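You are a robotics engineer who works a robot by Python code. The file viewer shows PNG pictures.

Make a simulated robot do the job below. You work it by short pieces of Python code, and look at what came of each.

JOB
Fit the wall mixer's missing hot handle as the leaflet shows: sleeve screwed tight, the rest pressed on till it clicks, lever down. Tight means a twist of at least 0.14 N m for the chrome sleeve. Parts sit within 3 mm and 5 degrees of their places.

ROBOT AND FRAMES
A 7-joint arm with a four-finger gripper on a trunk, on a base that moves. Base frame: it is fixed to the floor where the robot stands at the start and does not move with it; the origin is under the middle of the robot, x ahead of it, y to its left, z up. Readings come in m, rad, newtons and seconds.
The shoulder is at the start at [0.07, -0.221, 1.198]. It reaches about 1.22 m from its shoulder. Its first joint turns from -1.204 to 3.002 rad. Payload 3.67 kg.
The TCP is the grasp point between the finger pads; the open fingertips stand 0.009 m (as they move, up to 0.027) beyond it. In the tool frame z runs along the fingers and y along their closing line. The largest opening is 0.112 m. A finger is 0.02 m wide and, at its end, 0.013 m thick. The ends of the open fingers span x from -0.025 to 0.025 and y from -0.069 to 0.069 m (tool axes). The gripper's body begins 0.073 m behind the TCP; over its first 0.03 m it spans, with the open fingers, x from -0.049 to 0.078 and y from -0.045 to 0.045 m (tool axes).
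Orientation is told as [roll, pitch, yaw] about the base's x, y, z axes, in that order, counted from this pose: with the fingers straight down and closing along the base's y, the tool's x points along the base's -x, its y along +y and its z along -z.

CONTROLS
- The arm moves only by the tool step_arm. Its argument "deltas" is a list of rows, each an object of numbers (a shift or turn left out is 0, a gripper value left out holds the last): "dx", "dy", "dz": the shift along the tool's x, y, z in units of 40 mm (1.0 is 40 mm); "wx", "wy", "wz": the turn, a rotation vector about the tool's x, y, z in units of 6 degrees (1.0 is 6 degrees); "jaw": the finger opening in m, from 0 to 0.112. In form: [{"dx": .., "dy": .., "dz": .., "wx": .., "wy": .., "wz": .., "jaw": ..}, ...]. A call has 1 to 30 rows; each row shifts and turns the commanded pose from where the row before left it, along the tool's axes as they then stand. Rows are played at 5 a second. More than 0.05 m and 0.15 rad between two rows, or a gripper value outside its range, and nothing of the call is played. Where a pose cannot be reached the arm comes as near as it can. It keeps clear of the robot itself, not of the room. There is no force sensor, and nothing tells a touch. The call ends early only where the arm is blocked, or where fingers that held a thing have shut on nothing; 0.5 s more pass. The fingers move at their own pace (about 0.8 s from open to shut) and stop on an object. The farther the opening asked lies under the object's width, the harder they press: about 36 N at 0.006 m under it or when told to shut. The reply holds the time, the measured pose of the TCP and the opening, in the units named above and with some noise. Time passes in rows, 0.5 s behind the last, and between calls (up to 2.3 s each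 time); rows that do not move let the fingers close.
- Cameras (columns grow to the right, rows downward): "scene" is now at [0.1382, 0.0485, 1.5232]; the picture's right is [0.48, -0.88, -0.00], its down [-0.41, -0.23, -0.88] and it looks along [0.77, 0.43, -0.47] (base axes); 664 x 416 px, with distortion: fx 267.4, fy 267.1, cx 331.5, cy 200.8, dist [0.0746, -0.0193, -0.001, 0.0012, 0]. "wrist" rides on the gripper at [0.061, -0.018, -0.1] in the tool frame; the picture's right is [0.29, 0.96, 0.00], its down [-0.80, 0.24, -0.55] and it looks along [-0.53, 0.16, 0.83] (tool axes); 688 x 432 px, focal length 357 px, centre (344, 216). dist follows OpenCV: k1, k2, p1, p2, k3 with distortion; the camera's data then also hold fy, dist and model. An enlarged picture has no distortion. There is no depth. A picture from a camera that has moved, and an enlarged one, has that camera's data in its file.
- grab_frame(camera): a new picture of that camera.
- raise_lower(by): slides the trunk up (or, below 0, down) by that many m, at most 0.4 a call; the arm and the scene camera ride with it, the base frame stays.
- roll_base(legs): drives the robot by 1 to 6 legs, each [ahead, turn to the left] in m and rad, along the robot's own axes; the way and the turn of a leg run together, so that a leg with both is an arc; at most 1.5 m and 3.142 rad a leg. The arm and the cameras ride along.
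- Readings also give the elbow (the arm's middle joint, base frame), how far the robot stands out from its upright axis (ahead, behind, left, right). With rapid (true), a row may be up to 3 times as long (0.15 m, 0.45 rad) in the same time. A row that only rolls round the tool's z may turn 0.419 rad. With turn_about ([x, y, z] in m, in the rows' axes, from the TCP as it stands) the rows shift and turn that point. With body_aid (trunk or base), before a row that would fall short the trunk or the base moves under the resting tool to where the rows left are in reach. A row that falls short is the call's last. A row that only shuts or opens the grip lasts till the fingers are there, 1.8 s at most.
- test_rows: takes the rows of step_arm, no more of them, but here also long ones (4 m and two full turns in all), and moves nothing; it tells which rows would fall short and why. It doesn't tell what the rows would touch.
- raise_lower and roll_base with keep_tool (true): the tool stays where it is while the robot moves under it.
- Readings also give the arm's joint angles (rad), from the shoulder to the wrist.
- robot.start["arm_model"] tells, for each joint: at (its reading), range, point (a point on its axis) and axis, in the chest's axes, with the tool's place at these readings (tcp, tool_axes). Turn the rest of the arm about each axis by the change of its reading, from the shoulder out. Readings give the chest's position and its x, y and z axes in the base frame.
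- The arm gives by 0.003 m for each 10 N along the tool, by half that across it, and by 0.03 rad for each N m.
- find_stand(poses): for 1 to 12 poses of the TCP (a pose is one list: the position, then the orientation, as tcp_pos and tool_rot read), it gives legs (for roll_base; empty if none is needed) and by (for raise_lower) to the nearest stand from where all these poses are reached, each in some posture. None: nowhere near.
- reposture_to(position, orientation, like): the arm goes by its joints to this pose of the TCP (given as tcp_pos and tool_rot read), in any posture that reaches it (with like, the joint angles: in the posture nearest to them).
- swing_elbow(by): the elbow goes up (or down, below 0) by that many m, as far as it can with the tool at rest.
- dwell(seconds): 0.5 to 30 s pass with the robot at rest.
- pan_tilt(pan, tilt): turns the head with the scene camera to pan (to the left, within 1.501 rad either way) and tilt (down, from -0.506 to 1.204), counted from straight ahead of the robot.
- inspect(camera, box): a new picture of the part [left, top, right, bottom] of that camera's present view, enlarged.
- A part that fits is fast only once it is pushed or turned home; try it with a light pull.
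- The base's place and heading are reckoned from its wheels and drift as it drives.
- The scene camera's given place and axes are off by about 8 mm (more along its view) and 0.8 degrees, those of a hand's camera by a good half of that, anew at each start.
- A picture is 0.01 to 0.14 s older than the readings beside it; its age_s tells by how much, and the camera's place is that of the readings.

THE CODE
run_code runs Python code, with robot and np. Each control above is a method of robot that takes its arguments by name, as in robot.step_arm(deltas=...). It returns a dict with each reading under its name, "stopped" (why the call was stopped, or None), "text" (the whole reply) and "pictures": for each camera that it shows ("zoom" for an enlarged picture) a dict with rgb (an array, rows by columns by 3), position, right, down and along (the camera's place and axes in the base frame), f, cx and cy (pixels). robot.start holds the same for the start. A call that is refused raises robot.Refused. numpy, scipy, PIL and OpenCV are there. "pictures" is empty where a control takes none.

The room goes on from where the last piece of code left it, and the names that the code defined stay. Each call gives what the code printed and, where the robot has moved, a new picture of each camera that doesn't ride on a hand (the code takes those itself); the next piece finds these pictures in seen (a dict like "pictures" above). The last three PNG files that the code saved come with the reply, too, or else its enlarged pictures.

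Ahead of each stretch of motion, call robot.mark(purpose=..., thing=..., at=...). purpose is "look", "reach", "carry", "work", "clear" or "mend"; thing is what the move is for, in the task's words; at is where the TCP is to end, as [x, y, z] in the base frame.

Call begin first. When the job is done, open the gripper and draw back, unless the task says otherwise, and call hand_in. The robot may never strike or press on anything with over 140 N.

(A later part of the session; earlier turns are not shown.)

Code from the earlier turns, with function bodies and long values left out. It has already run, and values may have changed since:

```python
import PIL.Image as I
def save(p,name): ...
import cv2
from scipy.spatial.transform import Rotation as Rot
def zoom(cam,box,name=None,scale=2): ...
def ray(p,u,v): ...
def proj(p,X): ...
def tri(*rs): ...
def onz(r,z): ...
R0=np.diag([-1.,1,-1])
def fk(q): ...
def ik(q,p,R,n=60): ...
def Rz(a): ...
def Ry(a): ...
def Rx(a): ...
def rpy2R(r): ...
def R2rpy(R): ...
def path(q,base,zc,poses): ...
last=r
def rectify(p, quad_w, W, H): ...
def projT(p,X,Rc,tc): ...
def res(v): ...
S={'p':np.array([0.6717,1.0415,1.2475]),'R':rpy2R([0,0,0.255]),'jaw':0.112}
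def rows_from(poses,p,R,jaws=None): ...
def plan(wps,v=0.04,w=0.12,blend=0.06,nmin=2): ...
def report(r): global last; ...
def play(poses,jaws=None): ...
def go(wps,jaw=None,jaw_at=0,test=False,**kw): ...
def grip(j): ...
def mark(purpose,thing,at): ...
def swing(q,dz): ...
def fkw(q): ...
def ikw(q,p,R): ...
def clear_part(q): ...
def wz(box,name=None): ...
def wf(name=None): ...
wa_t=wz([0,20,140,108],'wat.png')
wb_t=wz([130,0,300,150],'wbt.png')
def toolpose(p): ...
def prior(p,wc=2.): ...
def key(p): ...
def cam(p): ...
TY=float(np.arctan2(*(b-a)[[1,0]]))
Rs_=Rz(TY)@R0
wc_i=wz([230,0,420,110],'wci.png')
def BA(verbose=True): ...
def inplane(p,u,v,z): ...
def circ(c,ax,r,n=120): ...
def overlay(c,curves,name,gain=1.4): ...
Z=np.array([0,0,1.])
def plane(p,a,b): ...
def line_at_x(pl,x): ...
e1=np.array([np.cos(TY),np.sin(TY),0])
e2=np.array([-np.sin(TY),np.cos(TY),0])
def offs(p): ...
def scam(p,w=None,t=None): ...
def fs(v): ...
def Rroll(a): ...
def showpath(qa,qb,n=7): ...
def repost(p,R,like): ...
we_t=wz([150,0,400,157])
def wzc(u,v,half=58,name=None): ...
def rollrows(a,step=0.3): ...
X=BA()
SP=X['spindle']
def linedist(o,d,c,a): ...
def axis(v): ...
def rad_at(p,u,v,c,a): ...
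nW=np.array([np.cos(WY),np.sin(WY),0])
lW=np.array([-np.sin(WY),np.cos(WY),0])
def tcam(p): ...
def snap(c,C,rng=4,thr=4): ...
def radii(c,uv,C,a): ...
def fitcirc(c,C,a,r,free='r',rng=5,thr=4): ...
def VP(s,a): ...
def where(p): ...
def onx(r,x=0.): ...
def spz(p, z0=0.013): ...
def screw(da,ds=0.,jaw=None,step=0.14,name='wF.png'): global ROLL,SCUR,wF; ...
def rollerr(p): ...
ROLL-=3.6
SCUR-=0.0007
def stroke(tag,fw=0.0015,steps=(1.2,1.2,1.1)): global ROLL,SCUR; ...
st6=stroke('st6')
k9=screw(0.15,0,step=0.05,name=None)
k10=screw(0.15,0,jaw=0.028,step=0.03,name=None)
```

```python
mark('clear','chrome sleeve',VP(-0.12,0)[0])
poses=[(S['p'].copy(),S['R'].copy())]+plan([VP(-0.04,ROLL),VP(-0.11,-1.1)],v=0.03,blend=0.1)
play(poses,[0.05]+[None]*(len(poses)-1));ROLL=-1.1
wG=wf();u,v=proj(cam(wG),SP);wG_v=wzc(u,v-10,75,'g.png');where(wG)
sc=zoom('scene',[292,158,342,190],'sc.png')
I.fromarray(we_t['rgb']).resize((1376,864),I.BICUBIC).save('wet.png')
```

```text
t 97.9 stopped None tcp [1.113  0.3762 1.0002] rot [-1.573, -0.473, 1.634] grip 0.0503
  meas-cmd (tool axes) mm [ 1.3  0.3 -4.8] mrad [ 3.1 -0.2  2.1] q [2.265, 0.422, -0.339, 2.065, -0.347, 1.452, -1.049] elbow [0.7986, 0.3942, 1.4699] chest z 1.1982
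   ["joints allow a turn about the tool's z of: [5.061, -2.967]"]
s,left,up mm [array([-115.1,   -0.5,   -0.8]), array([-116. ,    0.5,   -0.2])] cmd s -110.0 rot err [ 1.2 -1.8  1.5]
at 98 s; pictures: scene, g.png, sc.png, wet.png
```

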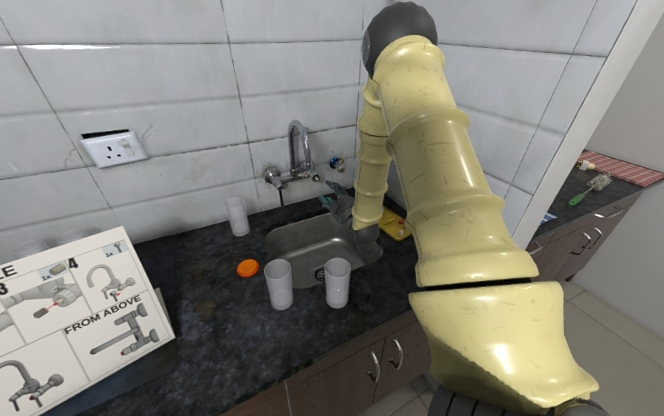

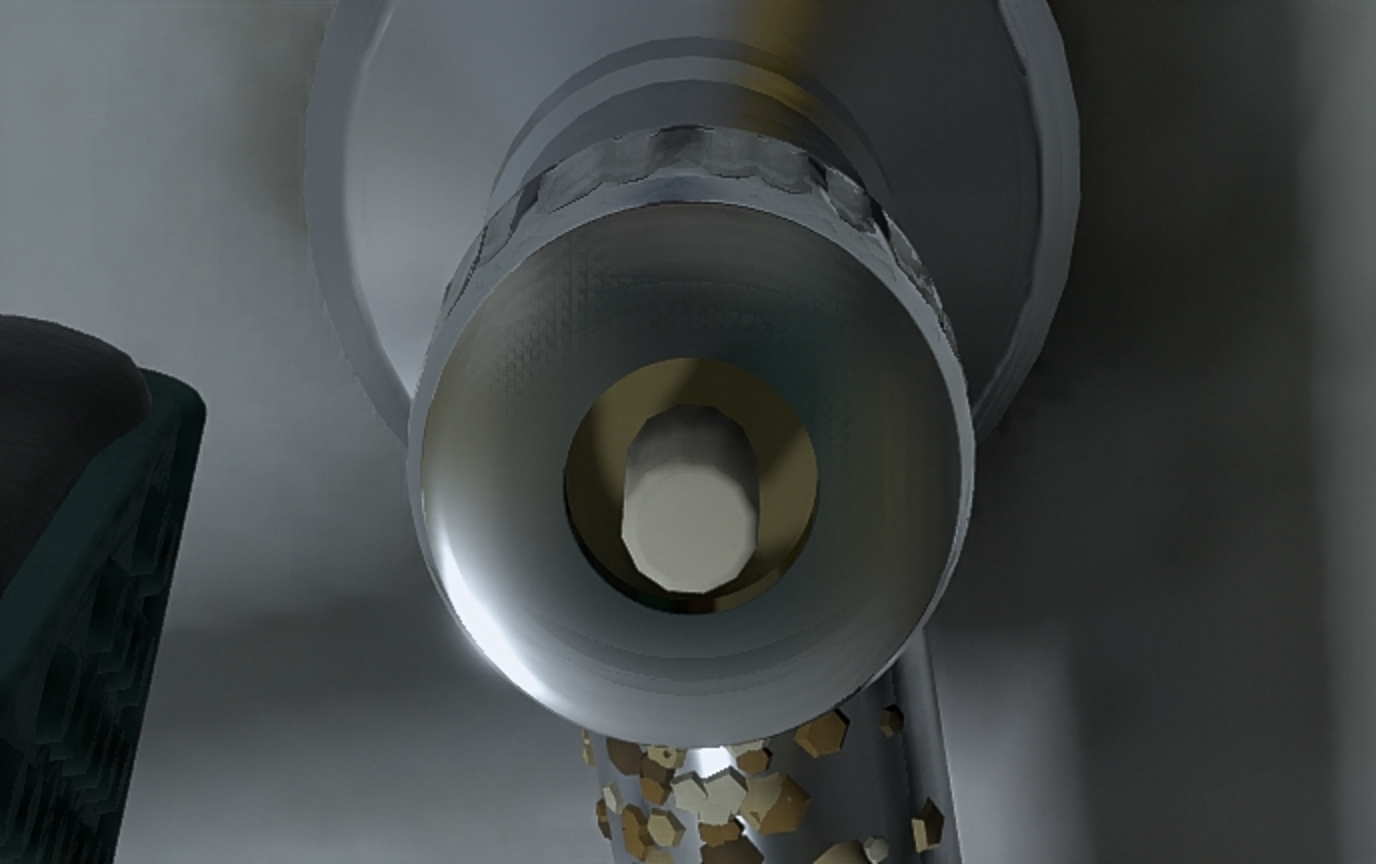

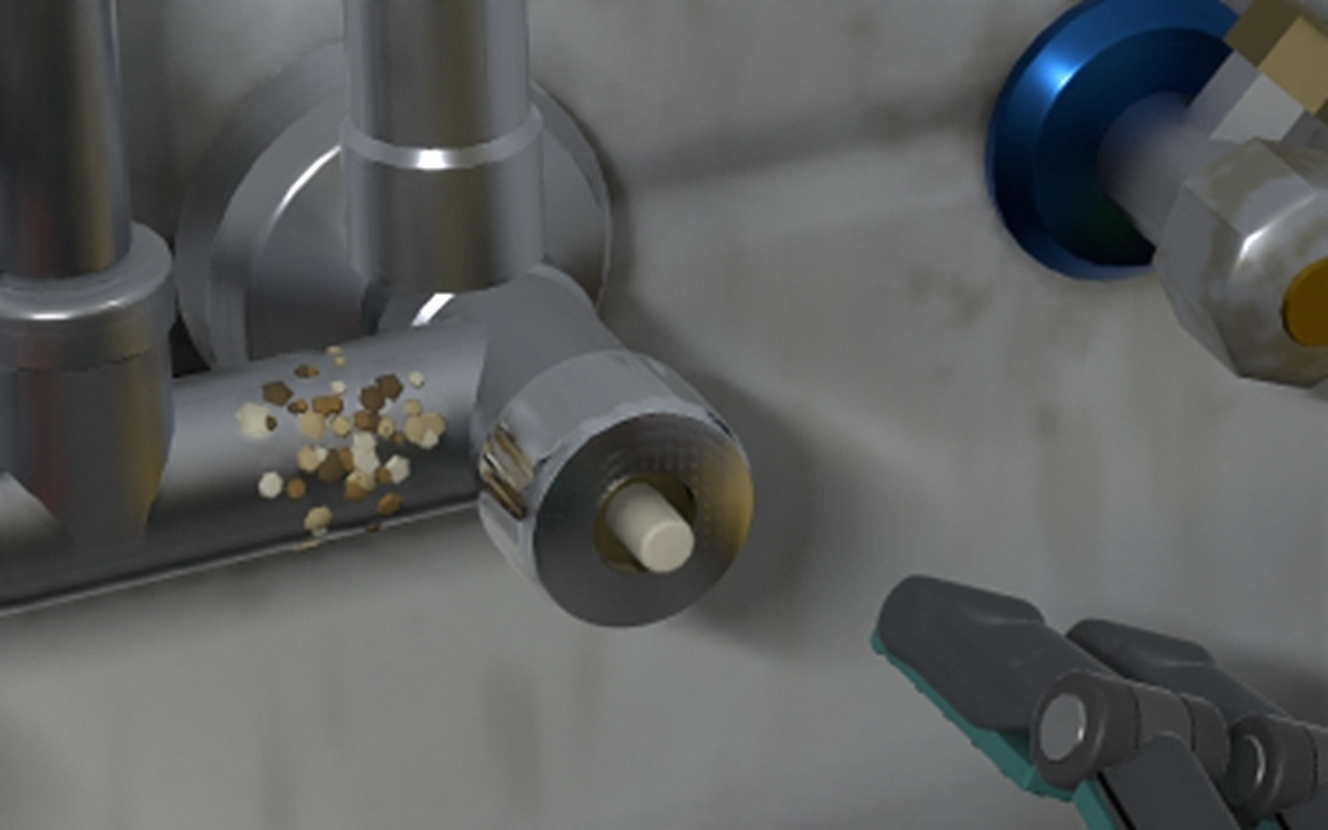

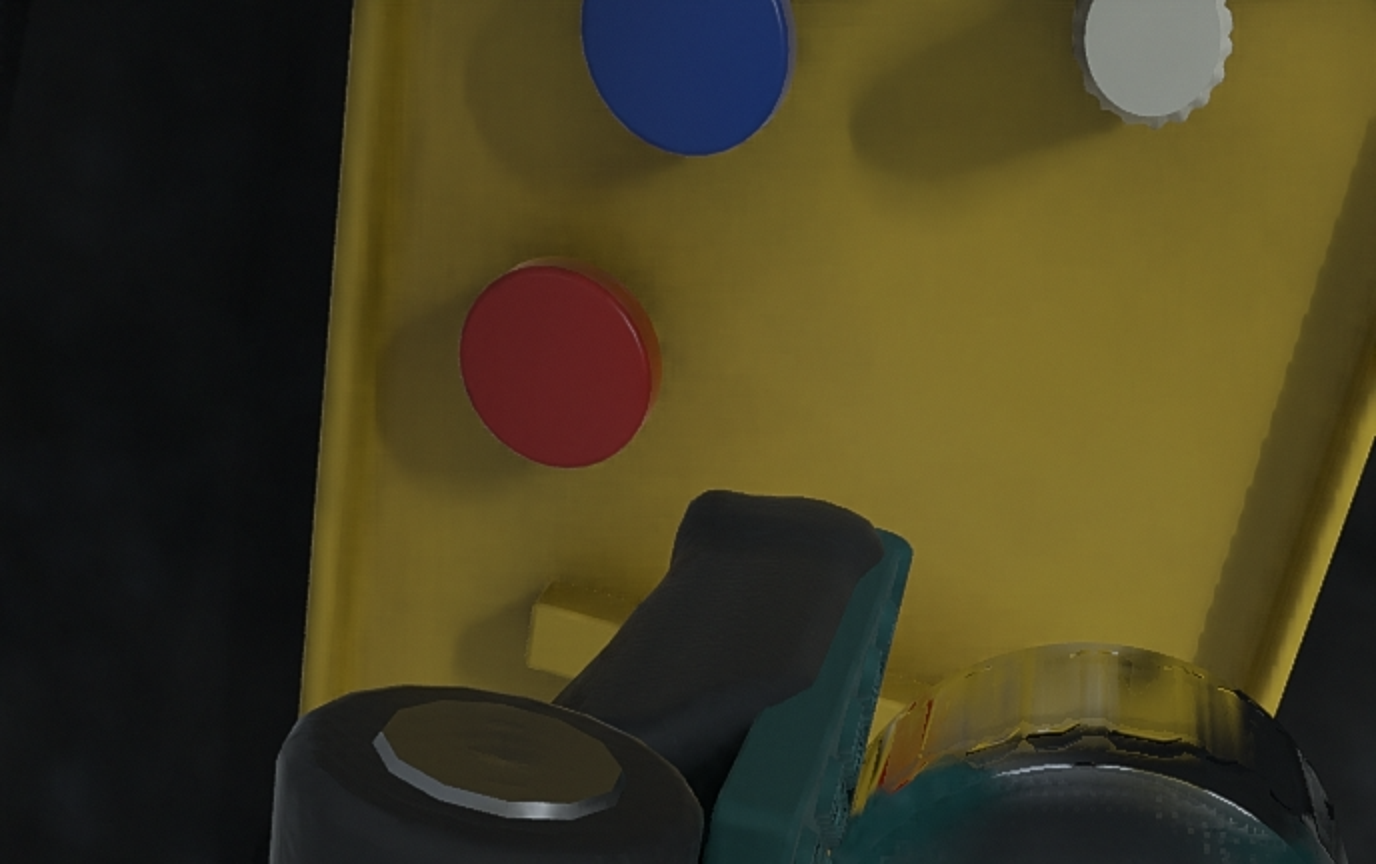

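```python
wG['cmd']=wG_v['cmd']=((np.array(wG['rd']['tcp_pos'])+toolpose(wG)[0])/2,wG['cmd'][1])
f=fitcirc(cam(wG_v),SP+0.009*nW,nW,0.00842,'z',10);print('sleeve face',(f[0]-SP)@nW,(f[0]-SP)@lW,f[0][2]-SP[2],f[2:])
for uv in((0,97),(690,138)):
    P=inplane(wa_t,*uv,0.8527);print('front rim',(P-X['ins'])@e1,(P-X['ins'])@e2)
for uv in((845,290),(930,585)):
    P=inplane(wa_t,*uv,0.8527);print('left rim',(P-X['ins'])@e1,(P-X['ins'])@e2)
pi_=inplane(we_t,1154,38,0.8622);pr=inplane(we_t,555,366,0.8549);pb=inplane(we_t,684,44,0.8549);print(pi_,pr,pb)
for uv in((353,0),(300,715),(378,0),(327,700),(535,603),(527,665)):
    P=inplane(we_t,*uv,0.8525);print('from red',(P-pr)@e1,(P-pr)@e2)
print((pb-pr)@e1,(pb-pr)@e2,(pb-pi_)@e1,(pb-pi_)@e2)
qn=np.array(last['joint angles'])
for yaw in(TY,TY+np.pi/2,TY-np.pi/2):
    qI,e=ikw([2.5,0.6,-0.47,1.7,-0.33,-0.7,-0.47-(yaw-TY)],pi_+[0,0,0.11],Rz(yaw)@R0);print(yaw,qI)
    showpath(qn,qI,6)
```

```text
sleeve face 0.00939985697971716 0.0009531853871532753 -2.1520141089581557e-05 (116, 0.014416147170896731)
front rim -0.017270291288603072 -0.04150901372836507
front rim -0.01747647976653285 0.022992651601585475
left rim -0.004768601864314388 0.0333283254736117
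left rim 0.02280221303944581 0.03268696185402913
[0.9744 0.1504 0.8622] [1.0304 0.1112 0.8549] [0.9969 0.1116 0.8549]
from red -0.02701307934912127 -0.0237382123548755
from red 0.04694595697759753 -0.0236253689610108
from red -0.02768260876450387 -0.021425363925612034
from red 0.04423888120813172 -0.02074781215345719
from red 0.026245195268307597 0.0008697813916670836
from red 0.03361606016569323 0.0009420388959067635
-0.03249449895911834 0.007861113074793211 0.013331622616344732 -0.04283935618900795
0.22524943906674014 [ 2.6594  0.6374 -0.5537  1.7284 -0.3297 -0.6839 -0.5086]
   tcp [1.1109 0.3772 1.0008] dir [ 1.    0.06 -0.  ] wrist [0.89  0.363 1.001] 0.324
   tcp [1.1315 0.3201 0.9717] dir [ 0.95 -0.02 -0.3 ] wrist [0.92  0.325 1.038] 0.285
   tcp [1.1242 0.2634 0.9499] dir [ 0.81 -0.09 -0.57] wrist [0.944 0.284 1.077] 0.243
   tcp [1.0914 0.2138 0.9401] dir [ 0.59 -0.12 -0.8 ] wrist [0.961 0.241 1.117] 0.199
   tcp [1.039  0.1757 0.9464] dir [ 0.31 -0.09 -0.95] wrist [0.971 0.197 1.156] 0.153
   tcp [0.9744 0.1504 0.9722] dir [ 0. -0. -1.] wrist [0.974 0.151 1.194] 0.107
1.7960457658616367 [ 2.6595  0.6375 -0.5537  1.7284 -0.3297 -0.6841 -2.0794]
   tcp [1.1109 0.3772 1.0008] dir [ 1.    0.06 -0.  ] wrist [0.89  0.363 1.001] 0.324
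   tcp [1.1315 0.3201 0.9717] dir [ 0.95 -0.02 -0.3 ] wrist [0.92  0.325 1.038] 0.285
   tcp [1.1242 0.2634 0.9499] dir [ 0.81 -0.09 -0.57] wrist [0.944 0.284 1.077] 0.243
   tcp [1.0914 0.2137 0.9401] dir [ 0.59 -0.12 -0.8 ] wrist [0.961 0.241 1.117] 0.199
   tcp [1.039  0.1757 0.9464] dir [ 0.31 -0.09 -0.95] wrist [0.971 0.197 1.156] 0.153
   tcp [0.9744 0.1504 0.9722] dir [ 0. -0. -1.] wrist [0.974 0.151 1.194] 0.107
-1.3455468877281564 [ 2.6593  0.6374 -0.5537  1.7284 -0.3297 -0.6841  1.0622]
   tcp [1.1109 0.3772 1.0008] dir [ 1.    0.06 -0.  ] wrist [0.89  0.363 1.001] 0.324
   tcp [1.1315 0.3201 0.9717] dir [ 0.95 -0.02 -0.3 ] wrist [0.92  0.325 1.038] 0.285
   tcp [1.1242 0.2634 0.9499] dir [ 0.81 -0.09 -0.57] wrist [0.944 0.284 1.077] 0.243
   tcp [1.0914 0.2138 0.9401] dir [ 0.59 -0.12 -0.8 ] wrist [0.961 0.241 1.117] 0.199
   tcp [1.039  0.1757 0.9464] dir [ 0.31 -0.09 -0.95] wrist [0.971 0.197 1.156] 0.153
   tcp [0.9744 0.1504 0.9722] dir [ 0. -0. -1.] wrist [0.974 0.151 1.194] 0.107
at 98 s; pictures: none, as the robot has not moved
```

```python
mark('reach','splined insert',[pi_[0],pi_[1],0.8815])
ph=np.r_[pi_[0]+0.008,pi_[1]+0.004,0.955]
qI,e=ikw([2.62,0.62,-0.55,1.72,-0.3,-0.68,-0.5],ph,Rs_)
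repost(ph,Rs_,qI)
wH=wf();u,v=proj(cam(wH),pi_);wH_i=wzc(u,v,75)
go([(np.r_[pi_[:2],0.905],Rs_)],jaw=0.026,v=0.02)
wI=wf('wI.png');wI_i=wzc(348,150,110,'wIi.png')
for p in(wH_i,wI_i):print(fitcirc(cam(p),pi_,Z,0.00625,'r',12))
```

```text
t 102.5 stopped None tcp [0.9836 0.1541 0.9554] rot [0.004, -0.002, 0.224] grip 0.0503
  meas-cmd (tool axes) mm [-1.1 -0.6 -0.4] mrad [-4.  -2.   1.2] q [2.611, 0.628, -0.545, 1.717, -0.279, -0.66, -0.539] elbow [0.6777, 0.2614, 1.5341] chest z 1.1973
t 103.9 stopped None tcp [0.9742 0.1501 0.9042] rot [0.004, -0.002, 0.224] grip 0.0259
  meas-cmd (tool axes) mm [ 0.2 -0.3  0.8] mrad [-4.  -2.   1.2] q [2.545, 0.668, -0.529, 1.724, -0.286, -0.585, -0.543] elbow [0.6972, 0.252, 1.5045] chest z 1.1973
   ["joints allow a turn about the tool's z of: [4.538, -2.967]"]
(array([0.9736, 0.151 , 0.8622]), np.float64(0.0063173866121003786), 105, 0.008475893082320746)
(array([0.9736, 0.1505, 0.8622]), np.float64(0.006321221927404467), 98, 0.026635889663685283)
at 104 s; pictures: scene, wI.png, wIi.png
```

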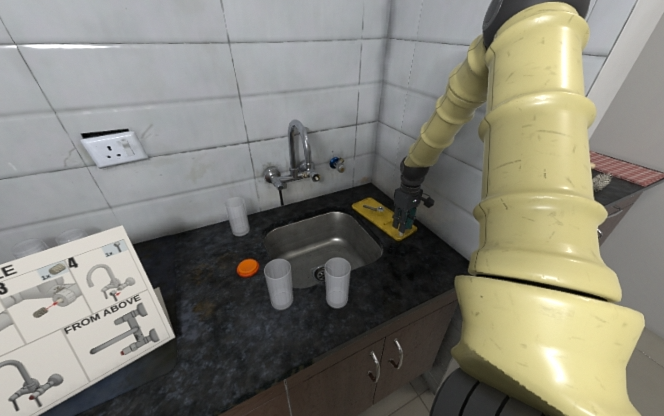

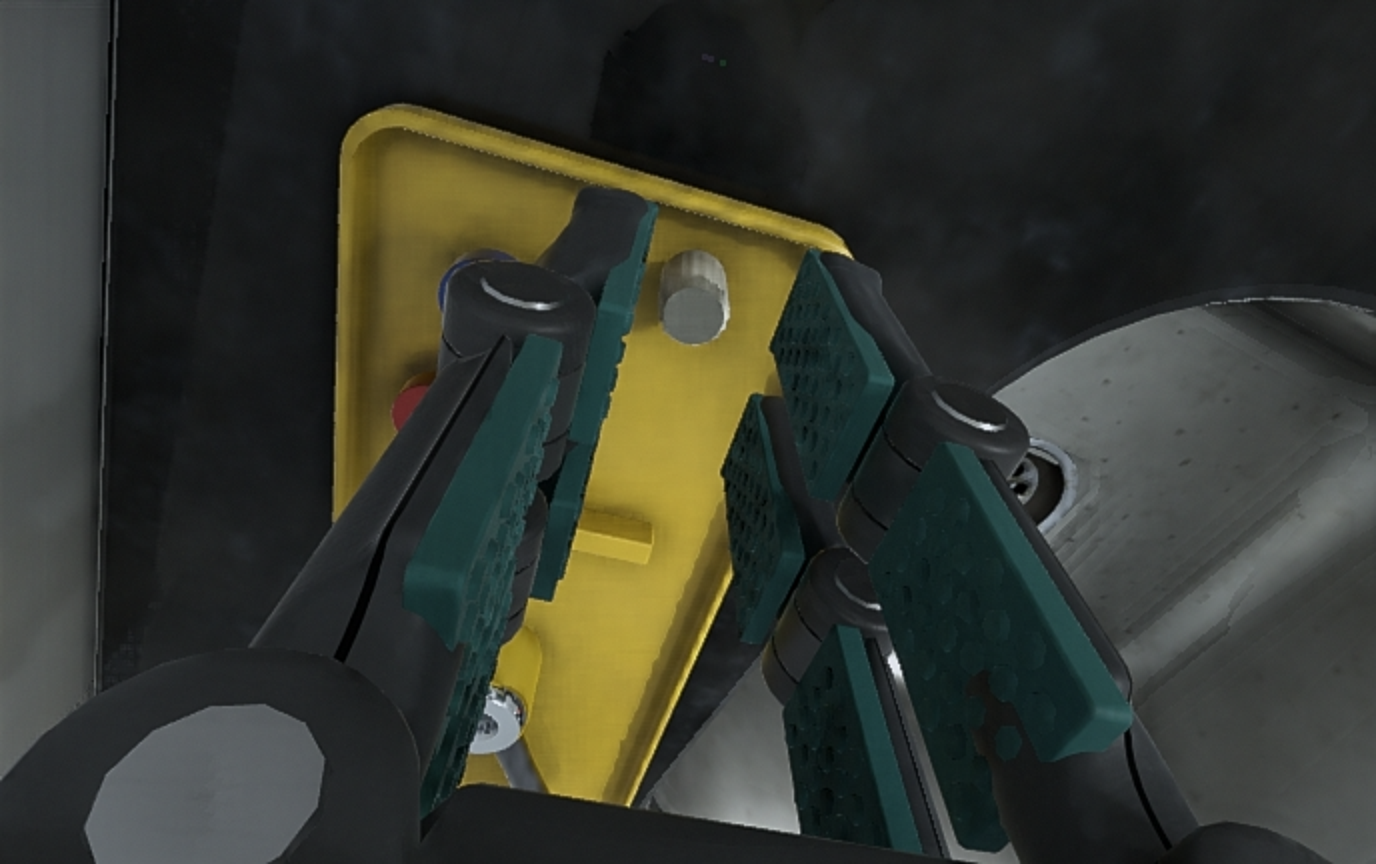

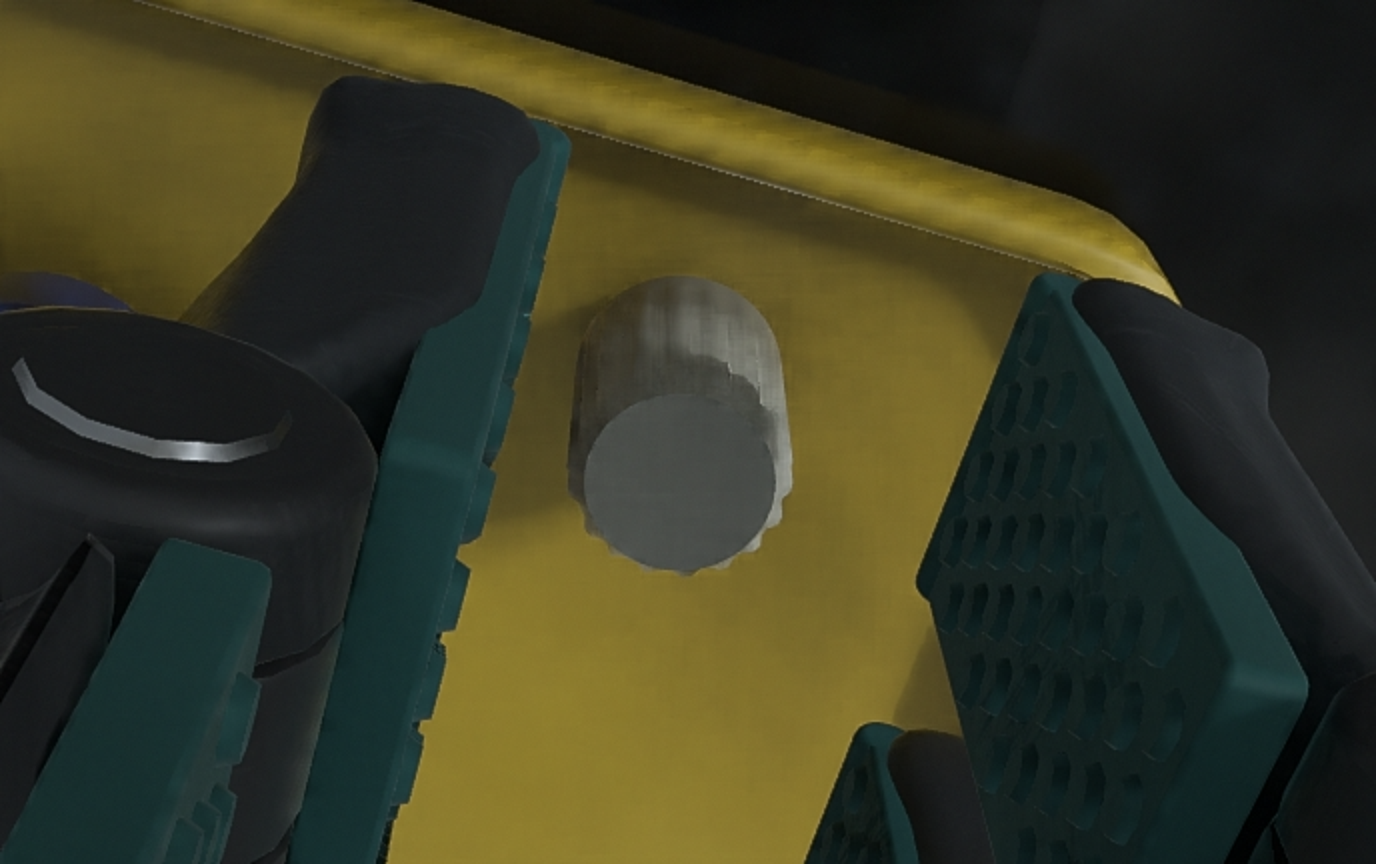

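```python
print([fitcirc(cam(p),X['ins'],Z,0.0063,'r',6)[1] for p in(wa_t,wb_t,wc_i)])
f=fitcirc(tcam(wI_i),[0,0,0.0425],Z,0.0063,'z',10);print(f)
for uv,x in(((573,142),0.0248),((1036,269),0.0248),((914,586),0.0051),((858,720),-0.0051)):print(onx(ray(tcam(wI_i),uv[0]/2,uv[1]/2),x))
pi2=fitcirc(cam(wI_i),pi_,Z,0.00625,'r',12)[0];dp,dR=offs(wI);print(dp)
pg=np.r_[pi2[:2]-dp[:2],0.8820]
go([(pg,dR.T@Rs_)],v=0.01)
wJ0=wzc(348,150,110,'wJ0.png');print(fitcirc(tcam(wJ0),[0,0,0.0195],Z,0.0063,'z',10))
grip(0.004)
wJ=wzc(348,150,110,'wJ.png')
sc=zoom('scene',[375,208,425,242],'sc.png')
```

```text
[np.float64(0.006329831329199637), np.float64(0.006319273361913383), np.float64(0.006298101343917278)]
(array([ 0.0003, -0.    ,  0.0422]), 0.0063, 96, 0.025860578984888624)
[ 0.0248 -0.0131  0.0253]
[0.0248 0.0132 0.0268]
[0.0051 0.0131 0.0257]
[-0.0051  0.0131  0.0268]
[-0.0006 -0.0001 -0.0003]
t 105.3 stopped None tcp [0.975  0.1504 0.8826] rot [-0.001, 0.004, 0.226] grip 0.0259
  meas-cmd (tool axes) mm [-0.7 -0.4 -0.6] mrad [-3.2  2.1 -0.4] q [2.501, 0.679, -0.511, 1.716, -0.29, -0.557, -0.538] elbow [0.7101, 0.2508, 1.4953] chest z 1.1973
   ["joints allow a turn about the tool's z of: [4.538, -3.142]"]
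(array([0.0008, 0.0004, 0.0193]), 0.0063, 105, 0.021450653925413933)
t 106.0 stopped None tcp [0.9748 0.1504 0.8824] rot [-0.001, 0.004, 0.226] grip 0.0103
  meas-cmd (tool axes) mm [-0.5 -0.3 -0.4] mrad [-3.2  2.1 -0.4] q [2.501, 0.681, -0.511, 1.716, -0.29, -0.557, -0.538] elbow [0.7101, 0.2508, 1.4953] chest z 1.1973
   ["joints allow a turn about the tool's z of: [4.538, -3.142]"]
at 106 s; pictures: scene, wJ0.png, wJ.png, sc.png
```

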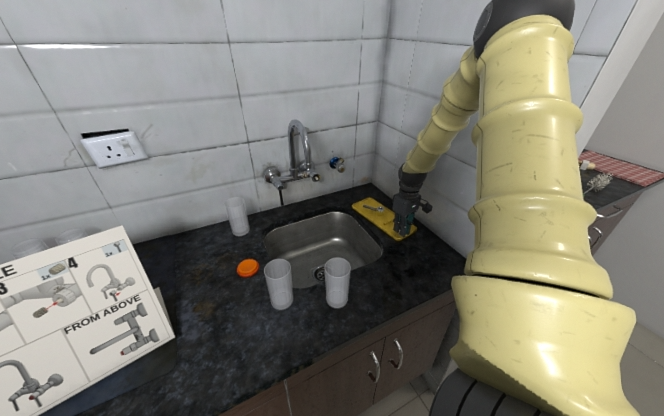

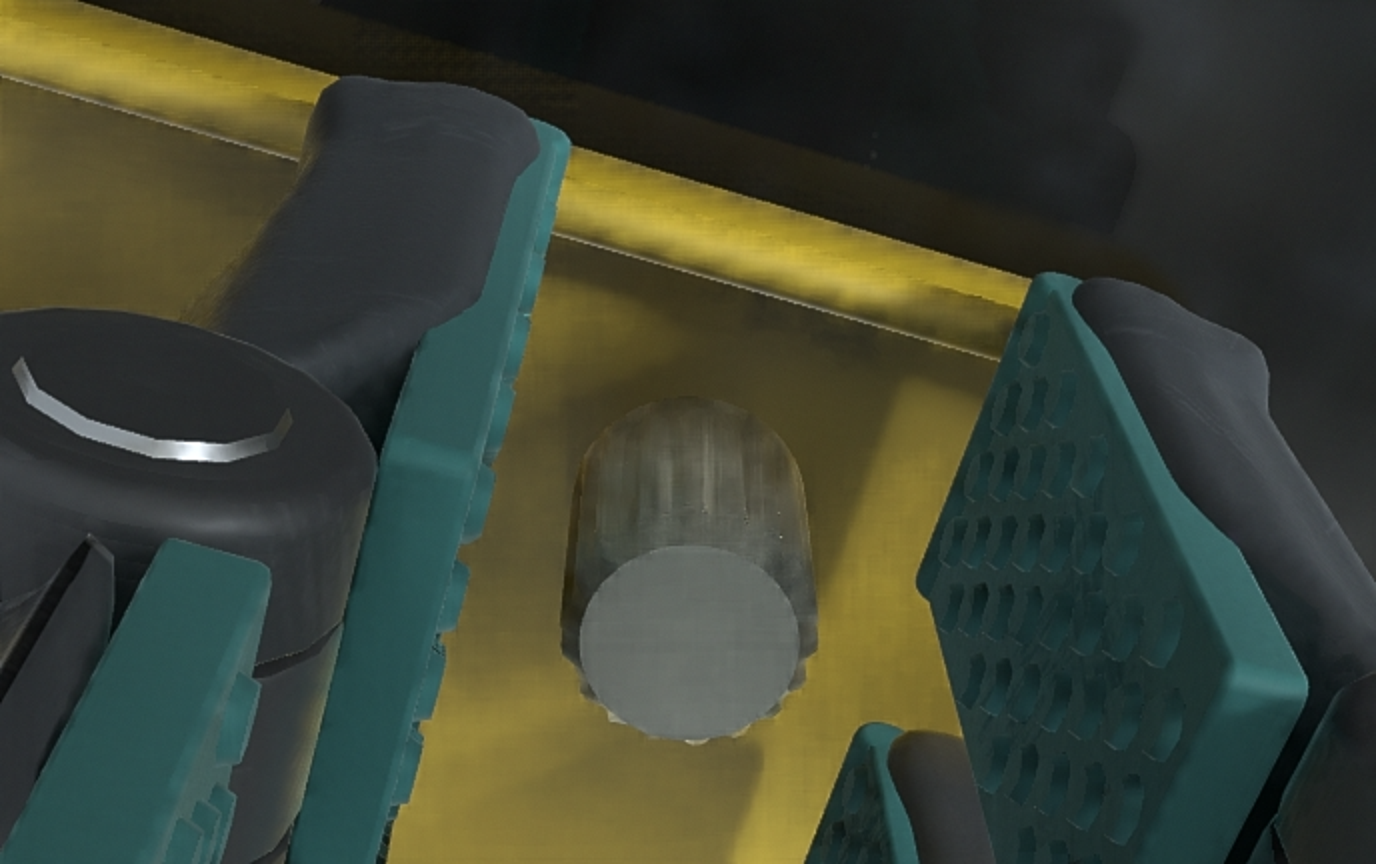

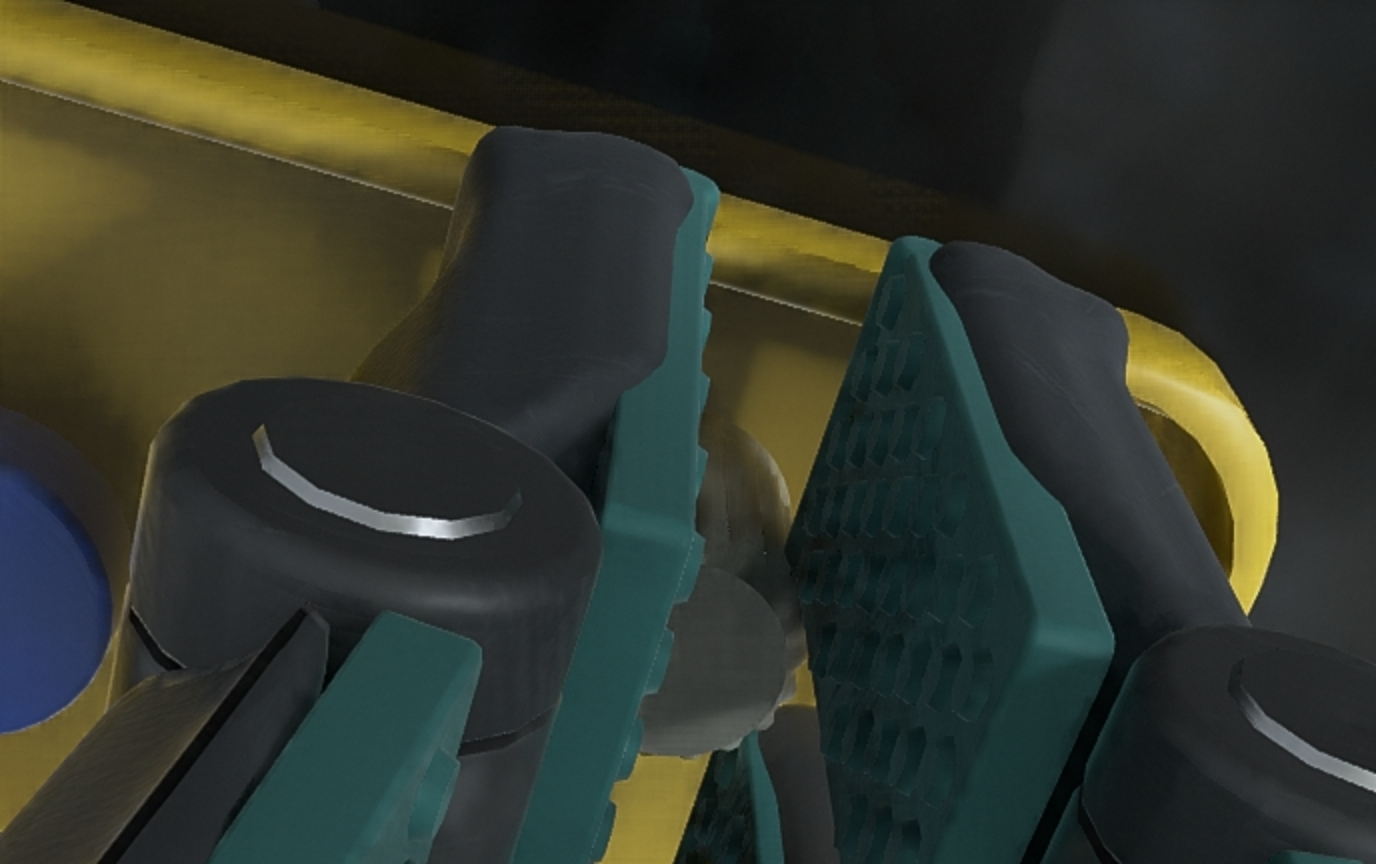

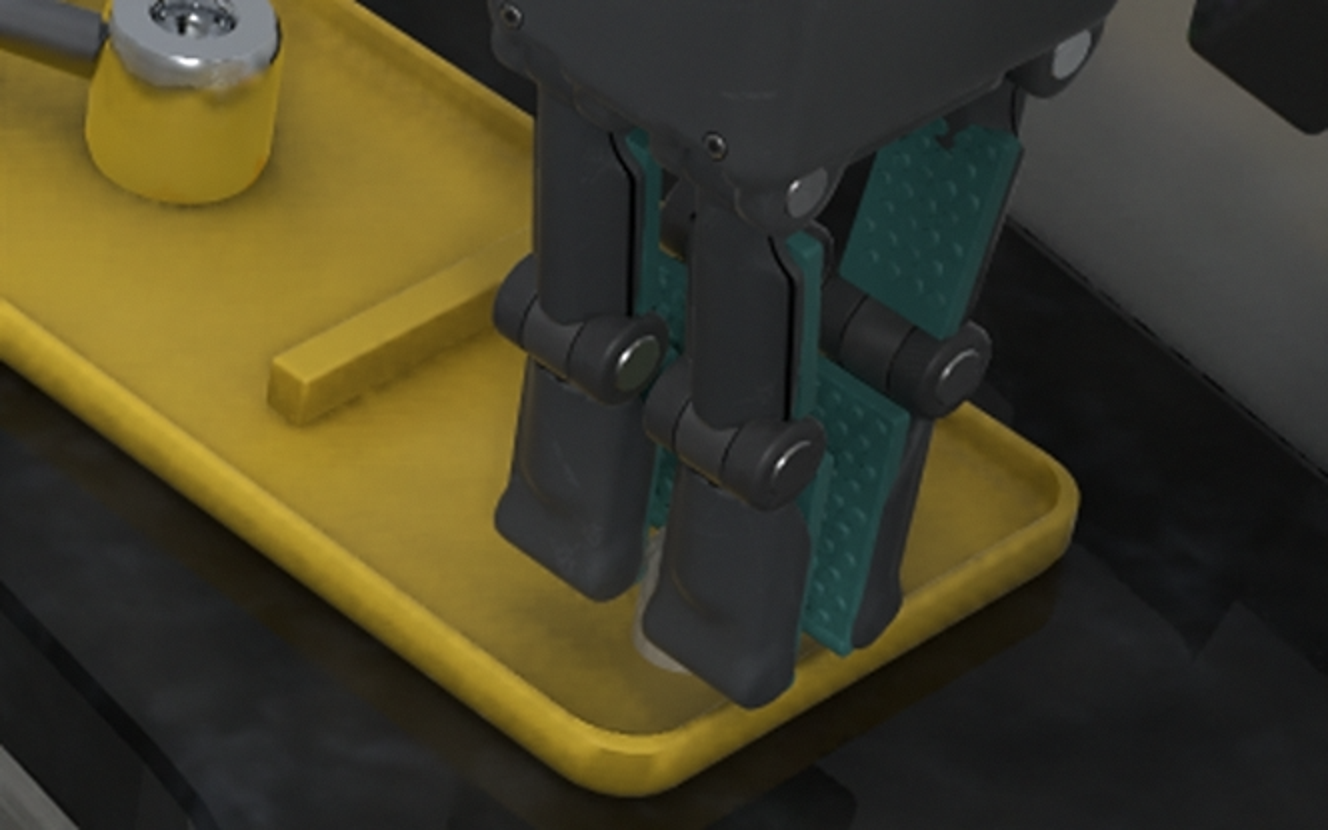

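```python
mark('carry','splined insert',SP-0.027*nW)
go([(S['p']+[0,0,0.035],S['R']),(S['p']+[0.01,0.02,0.09],S['R'])],v=0.03,blend=0.1)
wK=wzc(348,150,110);wKf=wf()
ROLL=-0.2
pA2=VP(-0.105,ROLL)[0]-0.014*lW
qA2,e=ikw([2.33,0.58,-0.27,2.05,-0.45,1.4,-0.2],pA2,Rroll(ROLL))
repost(pA2,Rroll(ROLL),qA2)
wL=wzc(348,130,130,'wL.png');where(wL)
sc=zoom('scene',[295,160,360,205],'sc.png')
```

```text
t 107.5 stopped None tcp [0.985  0.1712 0.9708] rot [-0.001, 0.004, 0.226] grip 0.0103
  meas-cmd (tool axes) mm [-0.9  0.4  1.2] mrad [-3.2  2.1 -0.4] q [2.627, 0.599, -0.536, 1.738, -0.284, -0.672, -0.51] elbow [0.6768, 0.276, 1.5484] chest z 1.1997
   ["joints allow a turn about the tool's z of: [4.538, -2.967]"]
t 111.6 stopped None tcp [1.1234 0.3624 1.0005] rot [-1.572, -1.373, 1.637] grip 0.0101
  meas-cmd (tool axes) mm [ 0.8 -1.3 -0.2] mrad [-2.9 -0.8  2.2] q [2.304, 0.538, -0.291, 2.033, -0.408, 1.384, -0.244] elbow [0.779, 0.3404, 1.4657] chest z 1.1982
s,left,up mm [array([-105.5,  -14.9,   -0.5]), array([-105.7,  -12.8,    0.9])] cmd s -105.0 rot err [-2.6 -1.2  1.6]
at 112 s; pictures: scene, wL.png, sc.png
```

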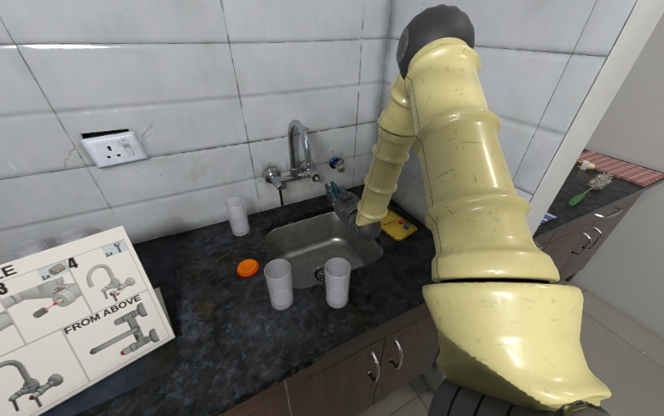

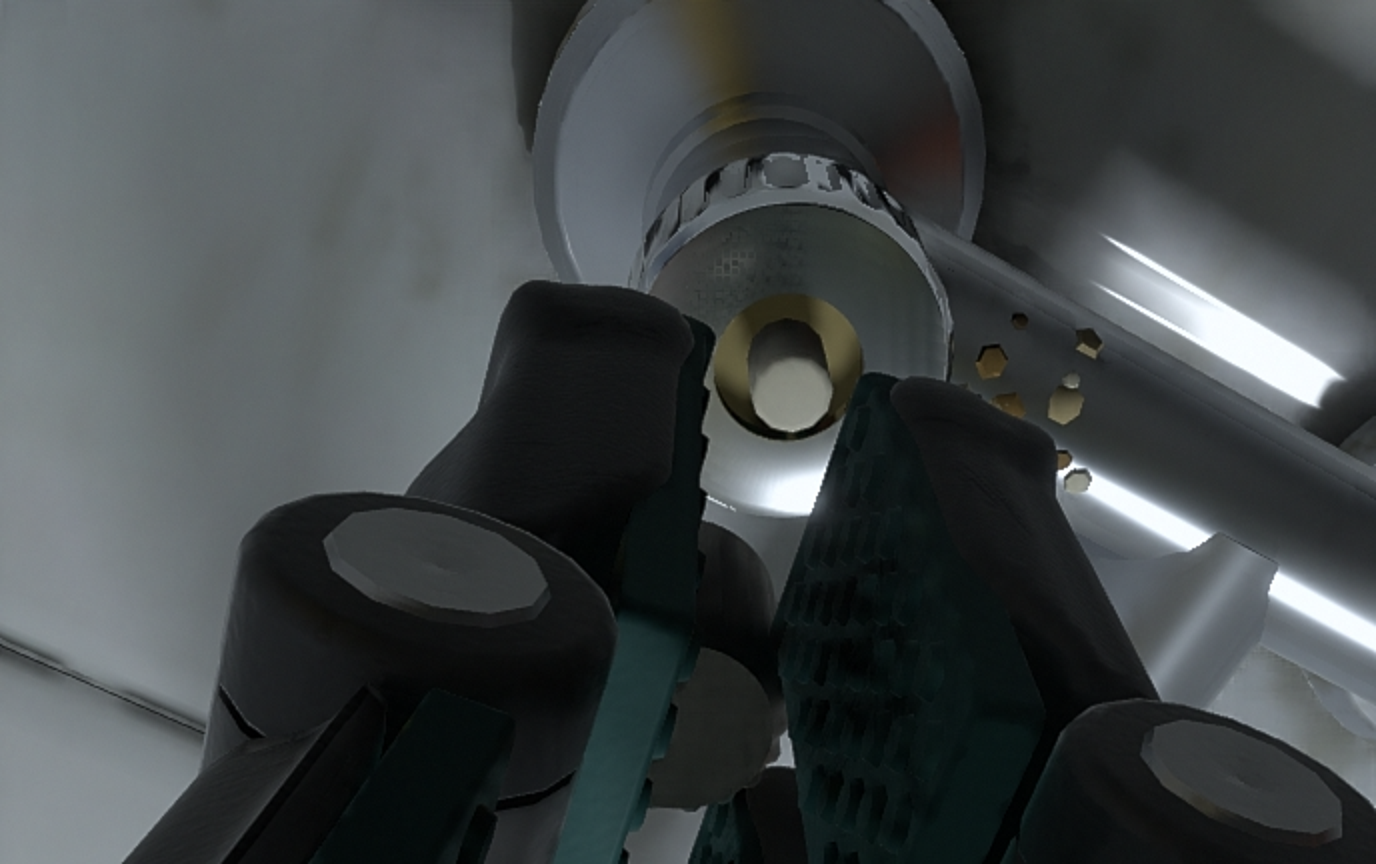

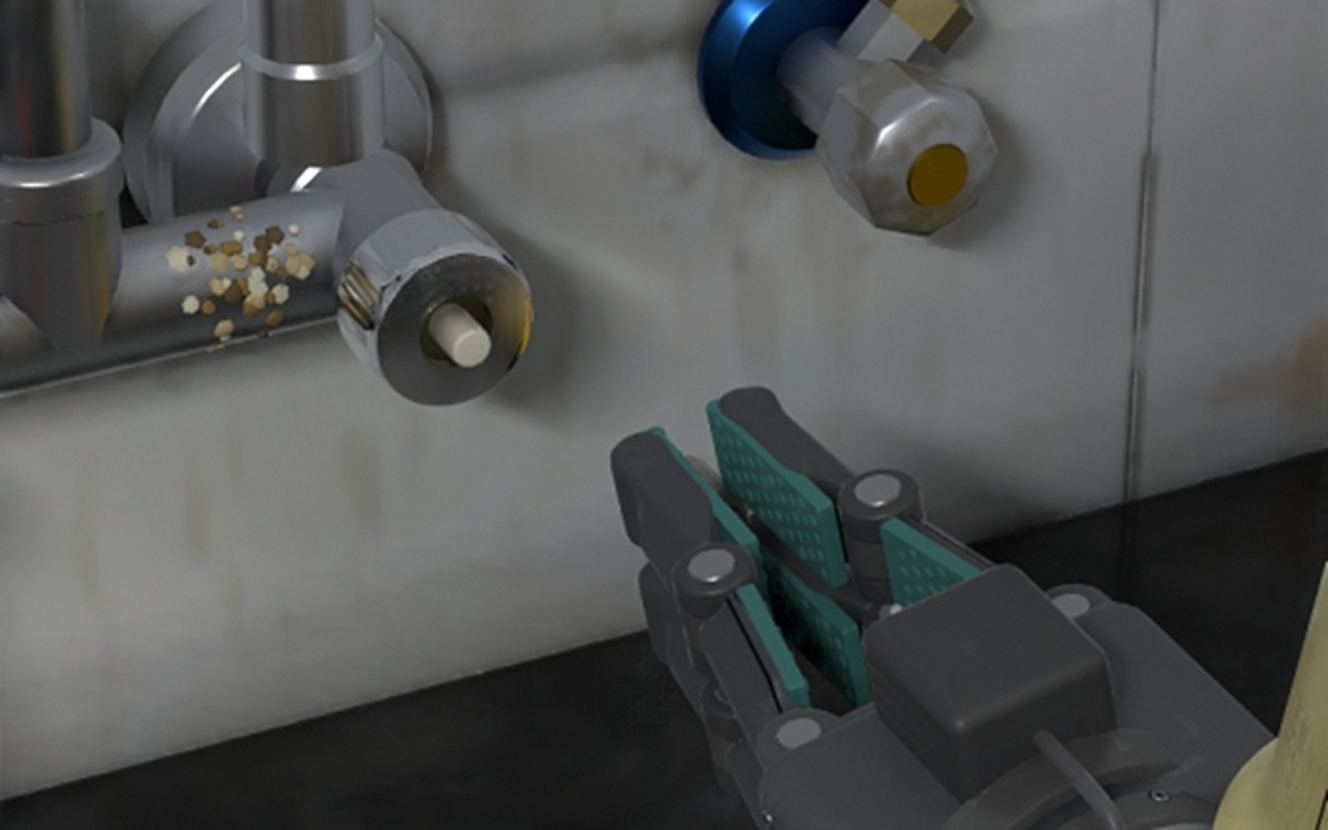

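```python
def rel(P):
    d=P-SP;return np.round(1000*np.array([d@nW,d@lW,d[2]]),2)
u,v=proj(cam(wL),SP);wL_v=wzc(u,v-10,75)
SF=SP+0.0094*nW
for p in(wG_v,wL_v):
    for r_ in(0.00841,0.0179):
        for fr in'rz':
            f=fitcirc(cam(p),SF,nW,r_,fr,10);print(fr,rel(f[0]),f[1:])
print(offs(wL)[0],Rot.from_matrix(offs(wL)[1]).as_rotvec())
for p in(wJ,wK):print(fitcirc(tcam(p),[0,0,0.0193],Z,0.0063,'r',4,1.5))
wL_i=wzc(348,150,110)
def overlay(c,curves,name,gain=1.4):
    im=cv2.resize(np.clip(c['rgb']*float(gain),0,255).astype(np.uint8),None,fx=2,fy=2,interpolation=cv2.INTER_CUBIC)
    cols=[(255,0,0),(0,255,0),(0,255,255),(255,0,255),(255,255,255),(255,128,0)]
    for i,C in enumerate(curves):
        for P in C:
            u,v=proj(c,P)*2-0.5
            if abs(u)<5000 and abs(v)<5000:cv2.circle(im,(int(round(u)),int(round(v))),1,cols[i%6],-1)
    if name:I.fromarray(im).save(name)
    return im
def inscurves(o):return [circ(np.array(o)+[0,0,0.0193],Z,0.0063,40),circ(np.array(o)+[0,0,0.037],Z,0.0075,40)]
ims=[overlay(tcam(wJ0),inscurves([0.0008,0.0004,0]),None),overlay(tcam(wK),inscurves([0,0,0]),None,2),overlay(tcam(wL_i),inscurves([0,0,0]),None,2.5)]
I.fromarray(np.concatenate([i[360:800,520:860] for i in ims],1)).resize((1530,660),I.BICUBIC).save('o.png')
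```

```text
r [ 9.4   0.95 -0.02] (np.float64(0.008420672344860053), 116, 0.015241064282945326)
z [ 9.12  0.87 -0.04] (0.00841, 116, 0.014458009024046446)
r [ 9.4   0.83 -0.01] (np.float64(0.017870812571399806), 116, 0.03166407857584791)
z [9.76 0.93 0.01] (0.0179, 116, 0.030839068857426225)
r [ 9.4  -0.09  0.49] (np.float64(0.009530434900856486), 27, 0.03106424669674715)
z [ 0.71 -2.57 -1.55] (0.00841, 26, 0.0813089364222249)
r [ 9.4  -0.08  0.22] (np.float64(0.017965925020319812), 16, 0.013938731613124047)
z [ 8.49 -0.25 -0.03] (0.0179, 16, 0.028932299022763758)
[-0.0002 -0.0002  0.0001] [ 0.0016 -0.0005  0.0028]
(array([-0.0004,  0.0001,  0.0193]), np.float64(0.0063349647430692045), 63, 0.032745234639213264)
(array([-0.0004,  0.0001,  0.0193]), np.float64(0.006363316527029893), 60, 0.025608084120289608)
at 112 s; pictures: o.png
```

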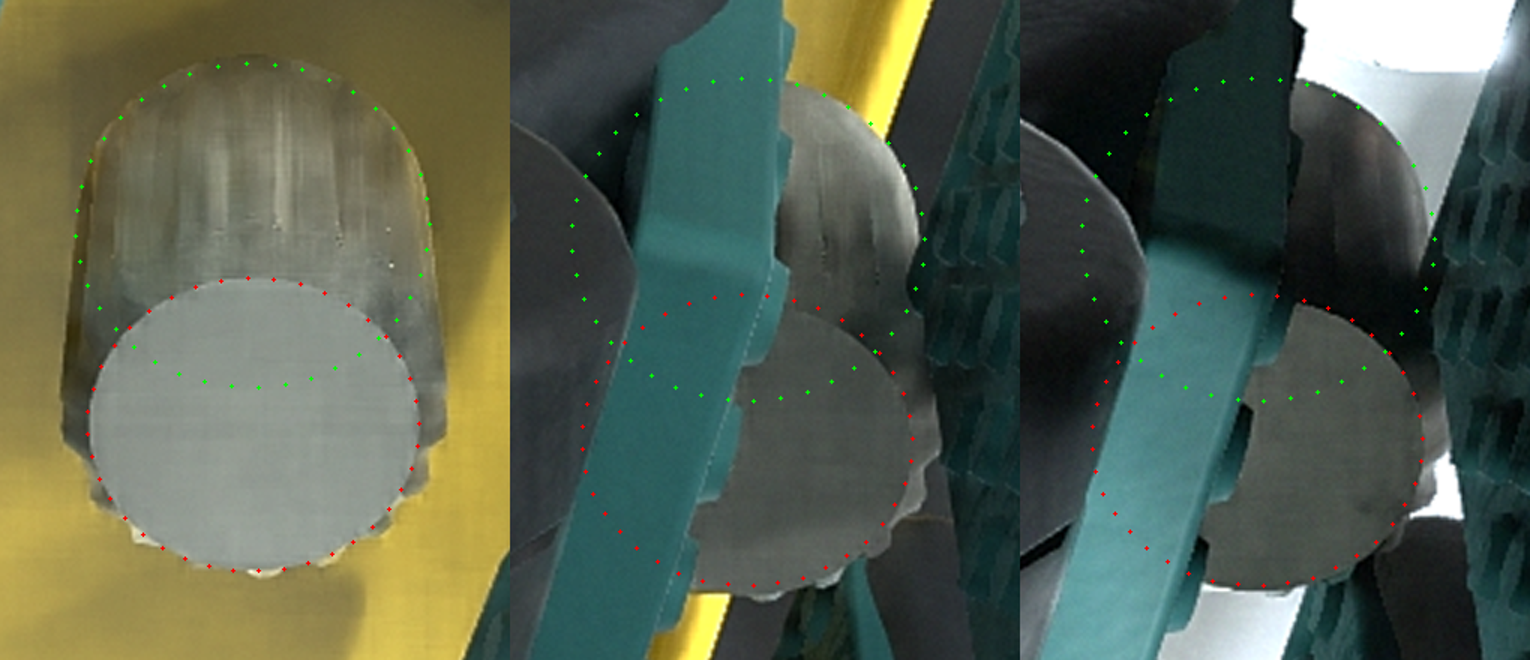

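```python
def wzP(P,half=75,name=None,dv=0):
    p=wf();u,v=proj(cam(p),P);return wzc(u,v+dv,half,name)
wL_v=wzP(SP,75,None,-5)
for r_ in(0.00841,0.0179):
    for fr in'rz':
        f=fitcirc(cam(wL_v),SF,nW,r_,fr,8);print(fr,rel(f[0]),f[1:])
overlay(cam(wL_v),[circ(SF,nW,0.00841,60),circ(SF,nW,0.0179),circ(SP+0.0007*nW,nW,0.0043,30)],'o.png');
```

```text
r [9.4  0.27 0.39] (np.float64(0.008389927605574363), 103, 0.004903530142751425)
z [9.9  0.38 0.52] (0.00841, 103, 0.00581139084255243)
r [9.4  0.19 0.26] (np.float64(0.01780906361454261), 67, 0.04320306456980297)
z [10.43  0.4   0.54] (0.0179, 67, 0.04723380440954314)
at 112 s; pictures: o.png
```

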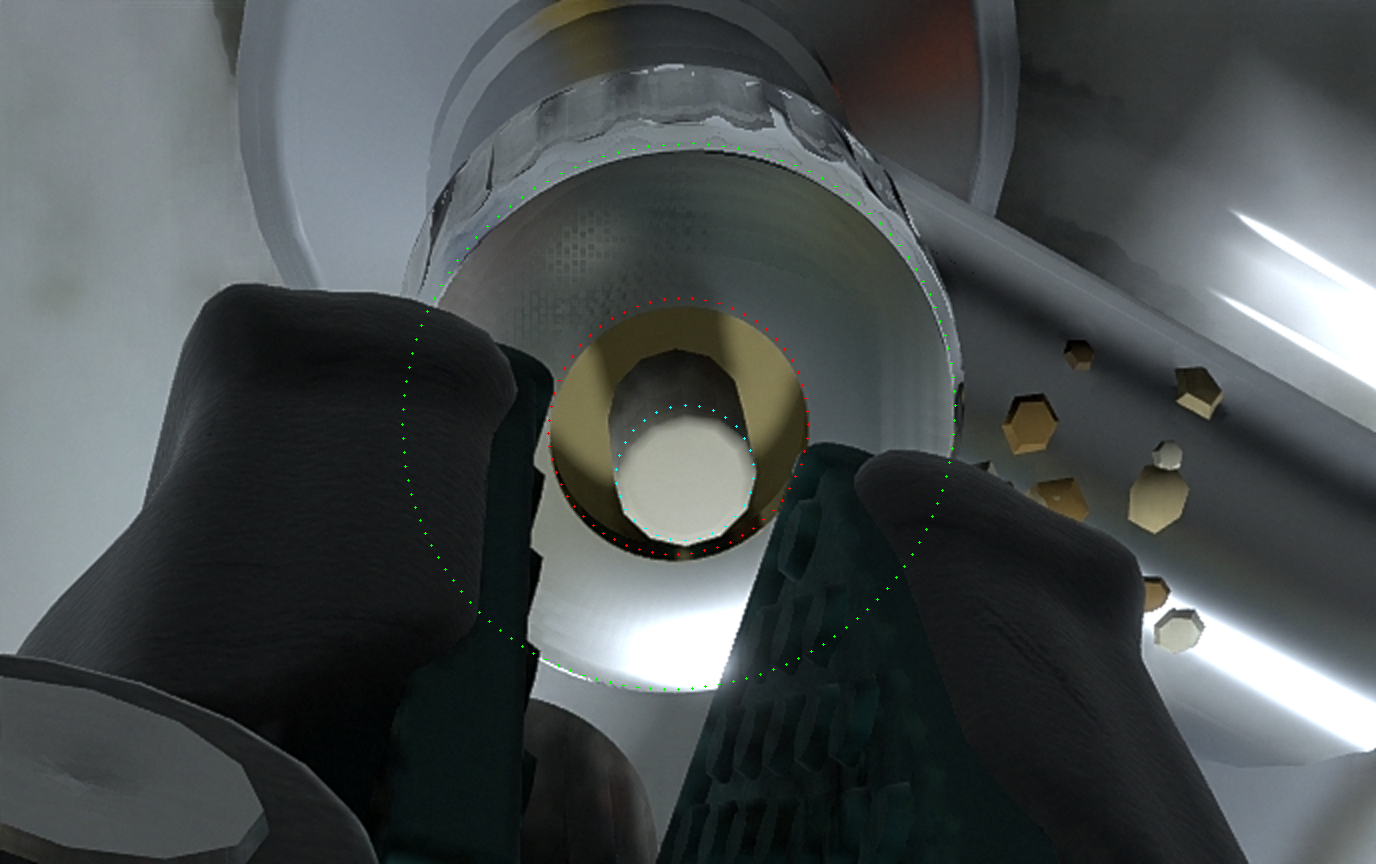

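```python
DP,DR=offs(wL);ADJ=0.00035*lW+0.0004*Z
go([VP(-0.065,ROLL),VP(-0.043,ROLL)],v=0.015,blend=0.1)
wM=wzc(348,150,110);where(wM)
for r_ in(0.0179,):
    for fr in'rz':
        f=fitcirc(tcam(wM),[0,0,0.0527],Z,r_,fr,6);print(fr,np.round(f[0]*1000,2),f[1:])
overlay(tcam(wM),[circ([0,0,0.0527],Z,0.00841,60),circ([0,0,0.0527],Z,0.0179),circ([0,0,0.0527+0.0185],Z,0.019)],'o.png');
sc=zoom('scene',[292,158,342,190],'sc.png')
```

```text
t 113.5 stopped None tcp [1.1855 0.3819 1.0025] rot [-1.57, -1.372, 1.627] grip 0.0101
  meas-cmd (tool axes) mm [-1.2 -0.1  0.5] mrad [ 2.2 -0.   2.8] q [2.25, 0.504, -0.222, 1.904, -0.347, 1.29, -0.232] elbow [0.7977, 0.3566, 1.4524] chest z 1.1982
   ["joints allow a turn about the tool's z of: [4.189, -3.665]"]
s,left,up mm [array([-42.3,   0.7,   1.5]), array([-43.4,  -0.3,   1.6])] cmd s -43.0 rot err [ 2.8 -0.1  2.7]
r [-0.01 -0.01 52.7 ] (np.float64(0.018359348991079827), 27, 0.03898134473809614)
z [ 1.47 -0.44 49.03] (0.0179, 27, 0.03809121232212567)
at 113 s; pictures: scene, o.png, sc.png
```

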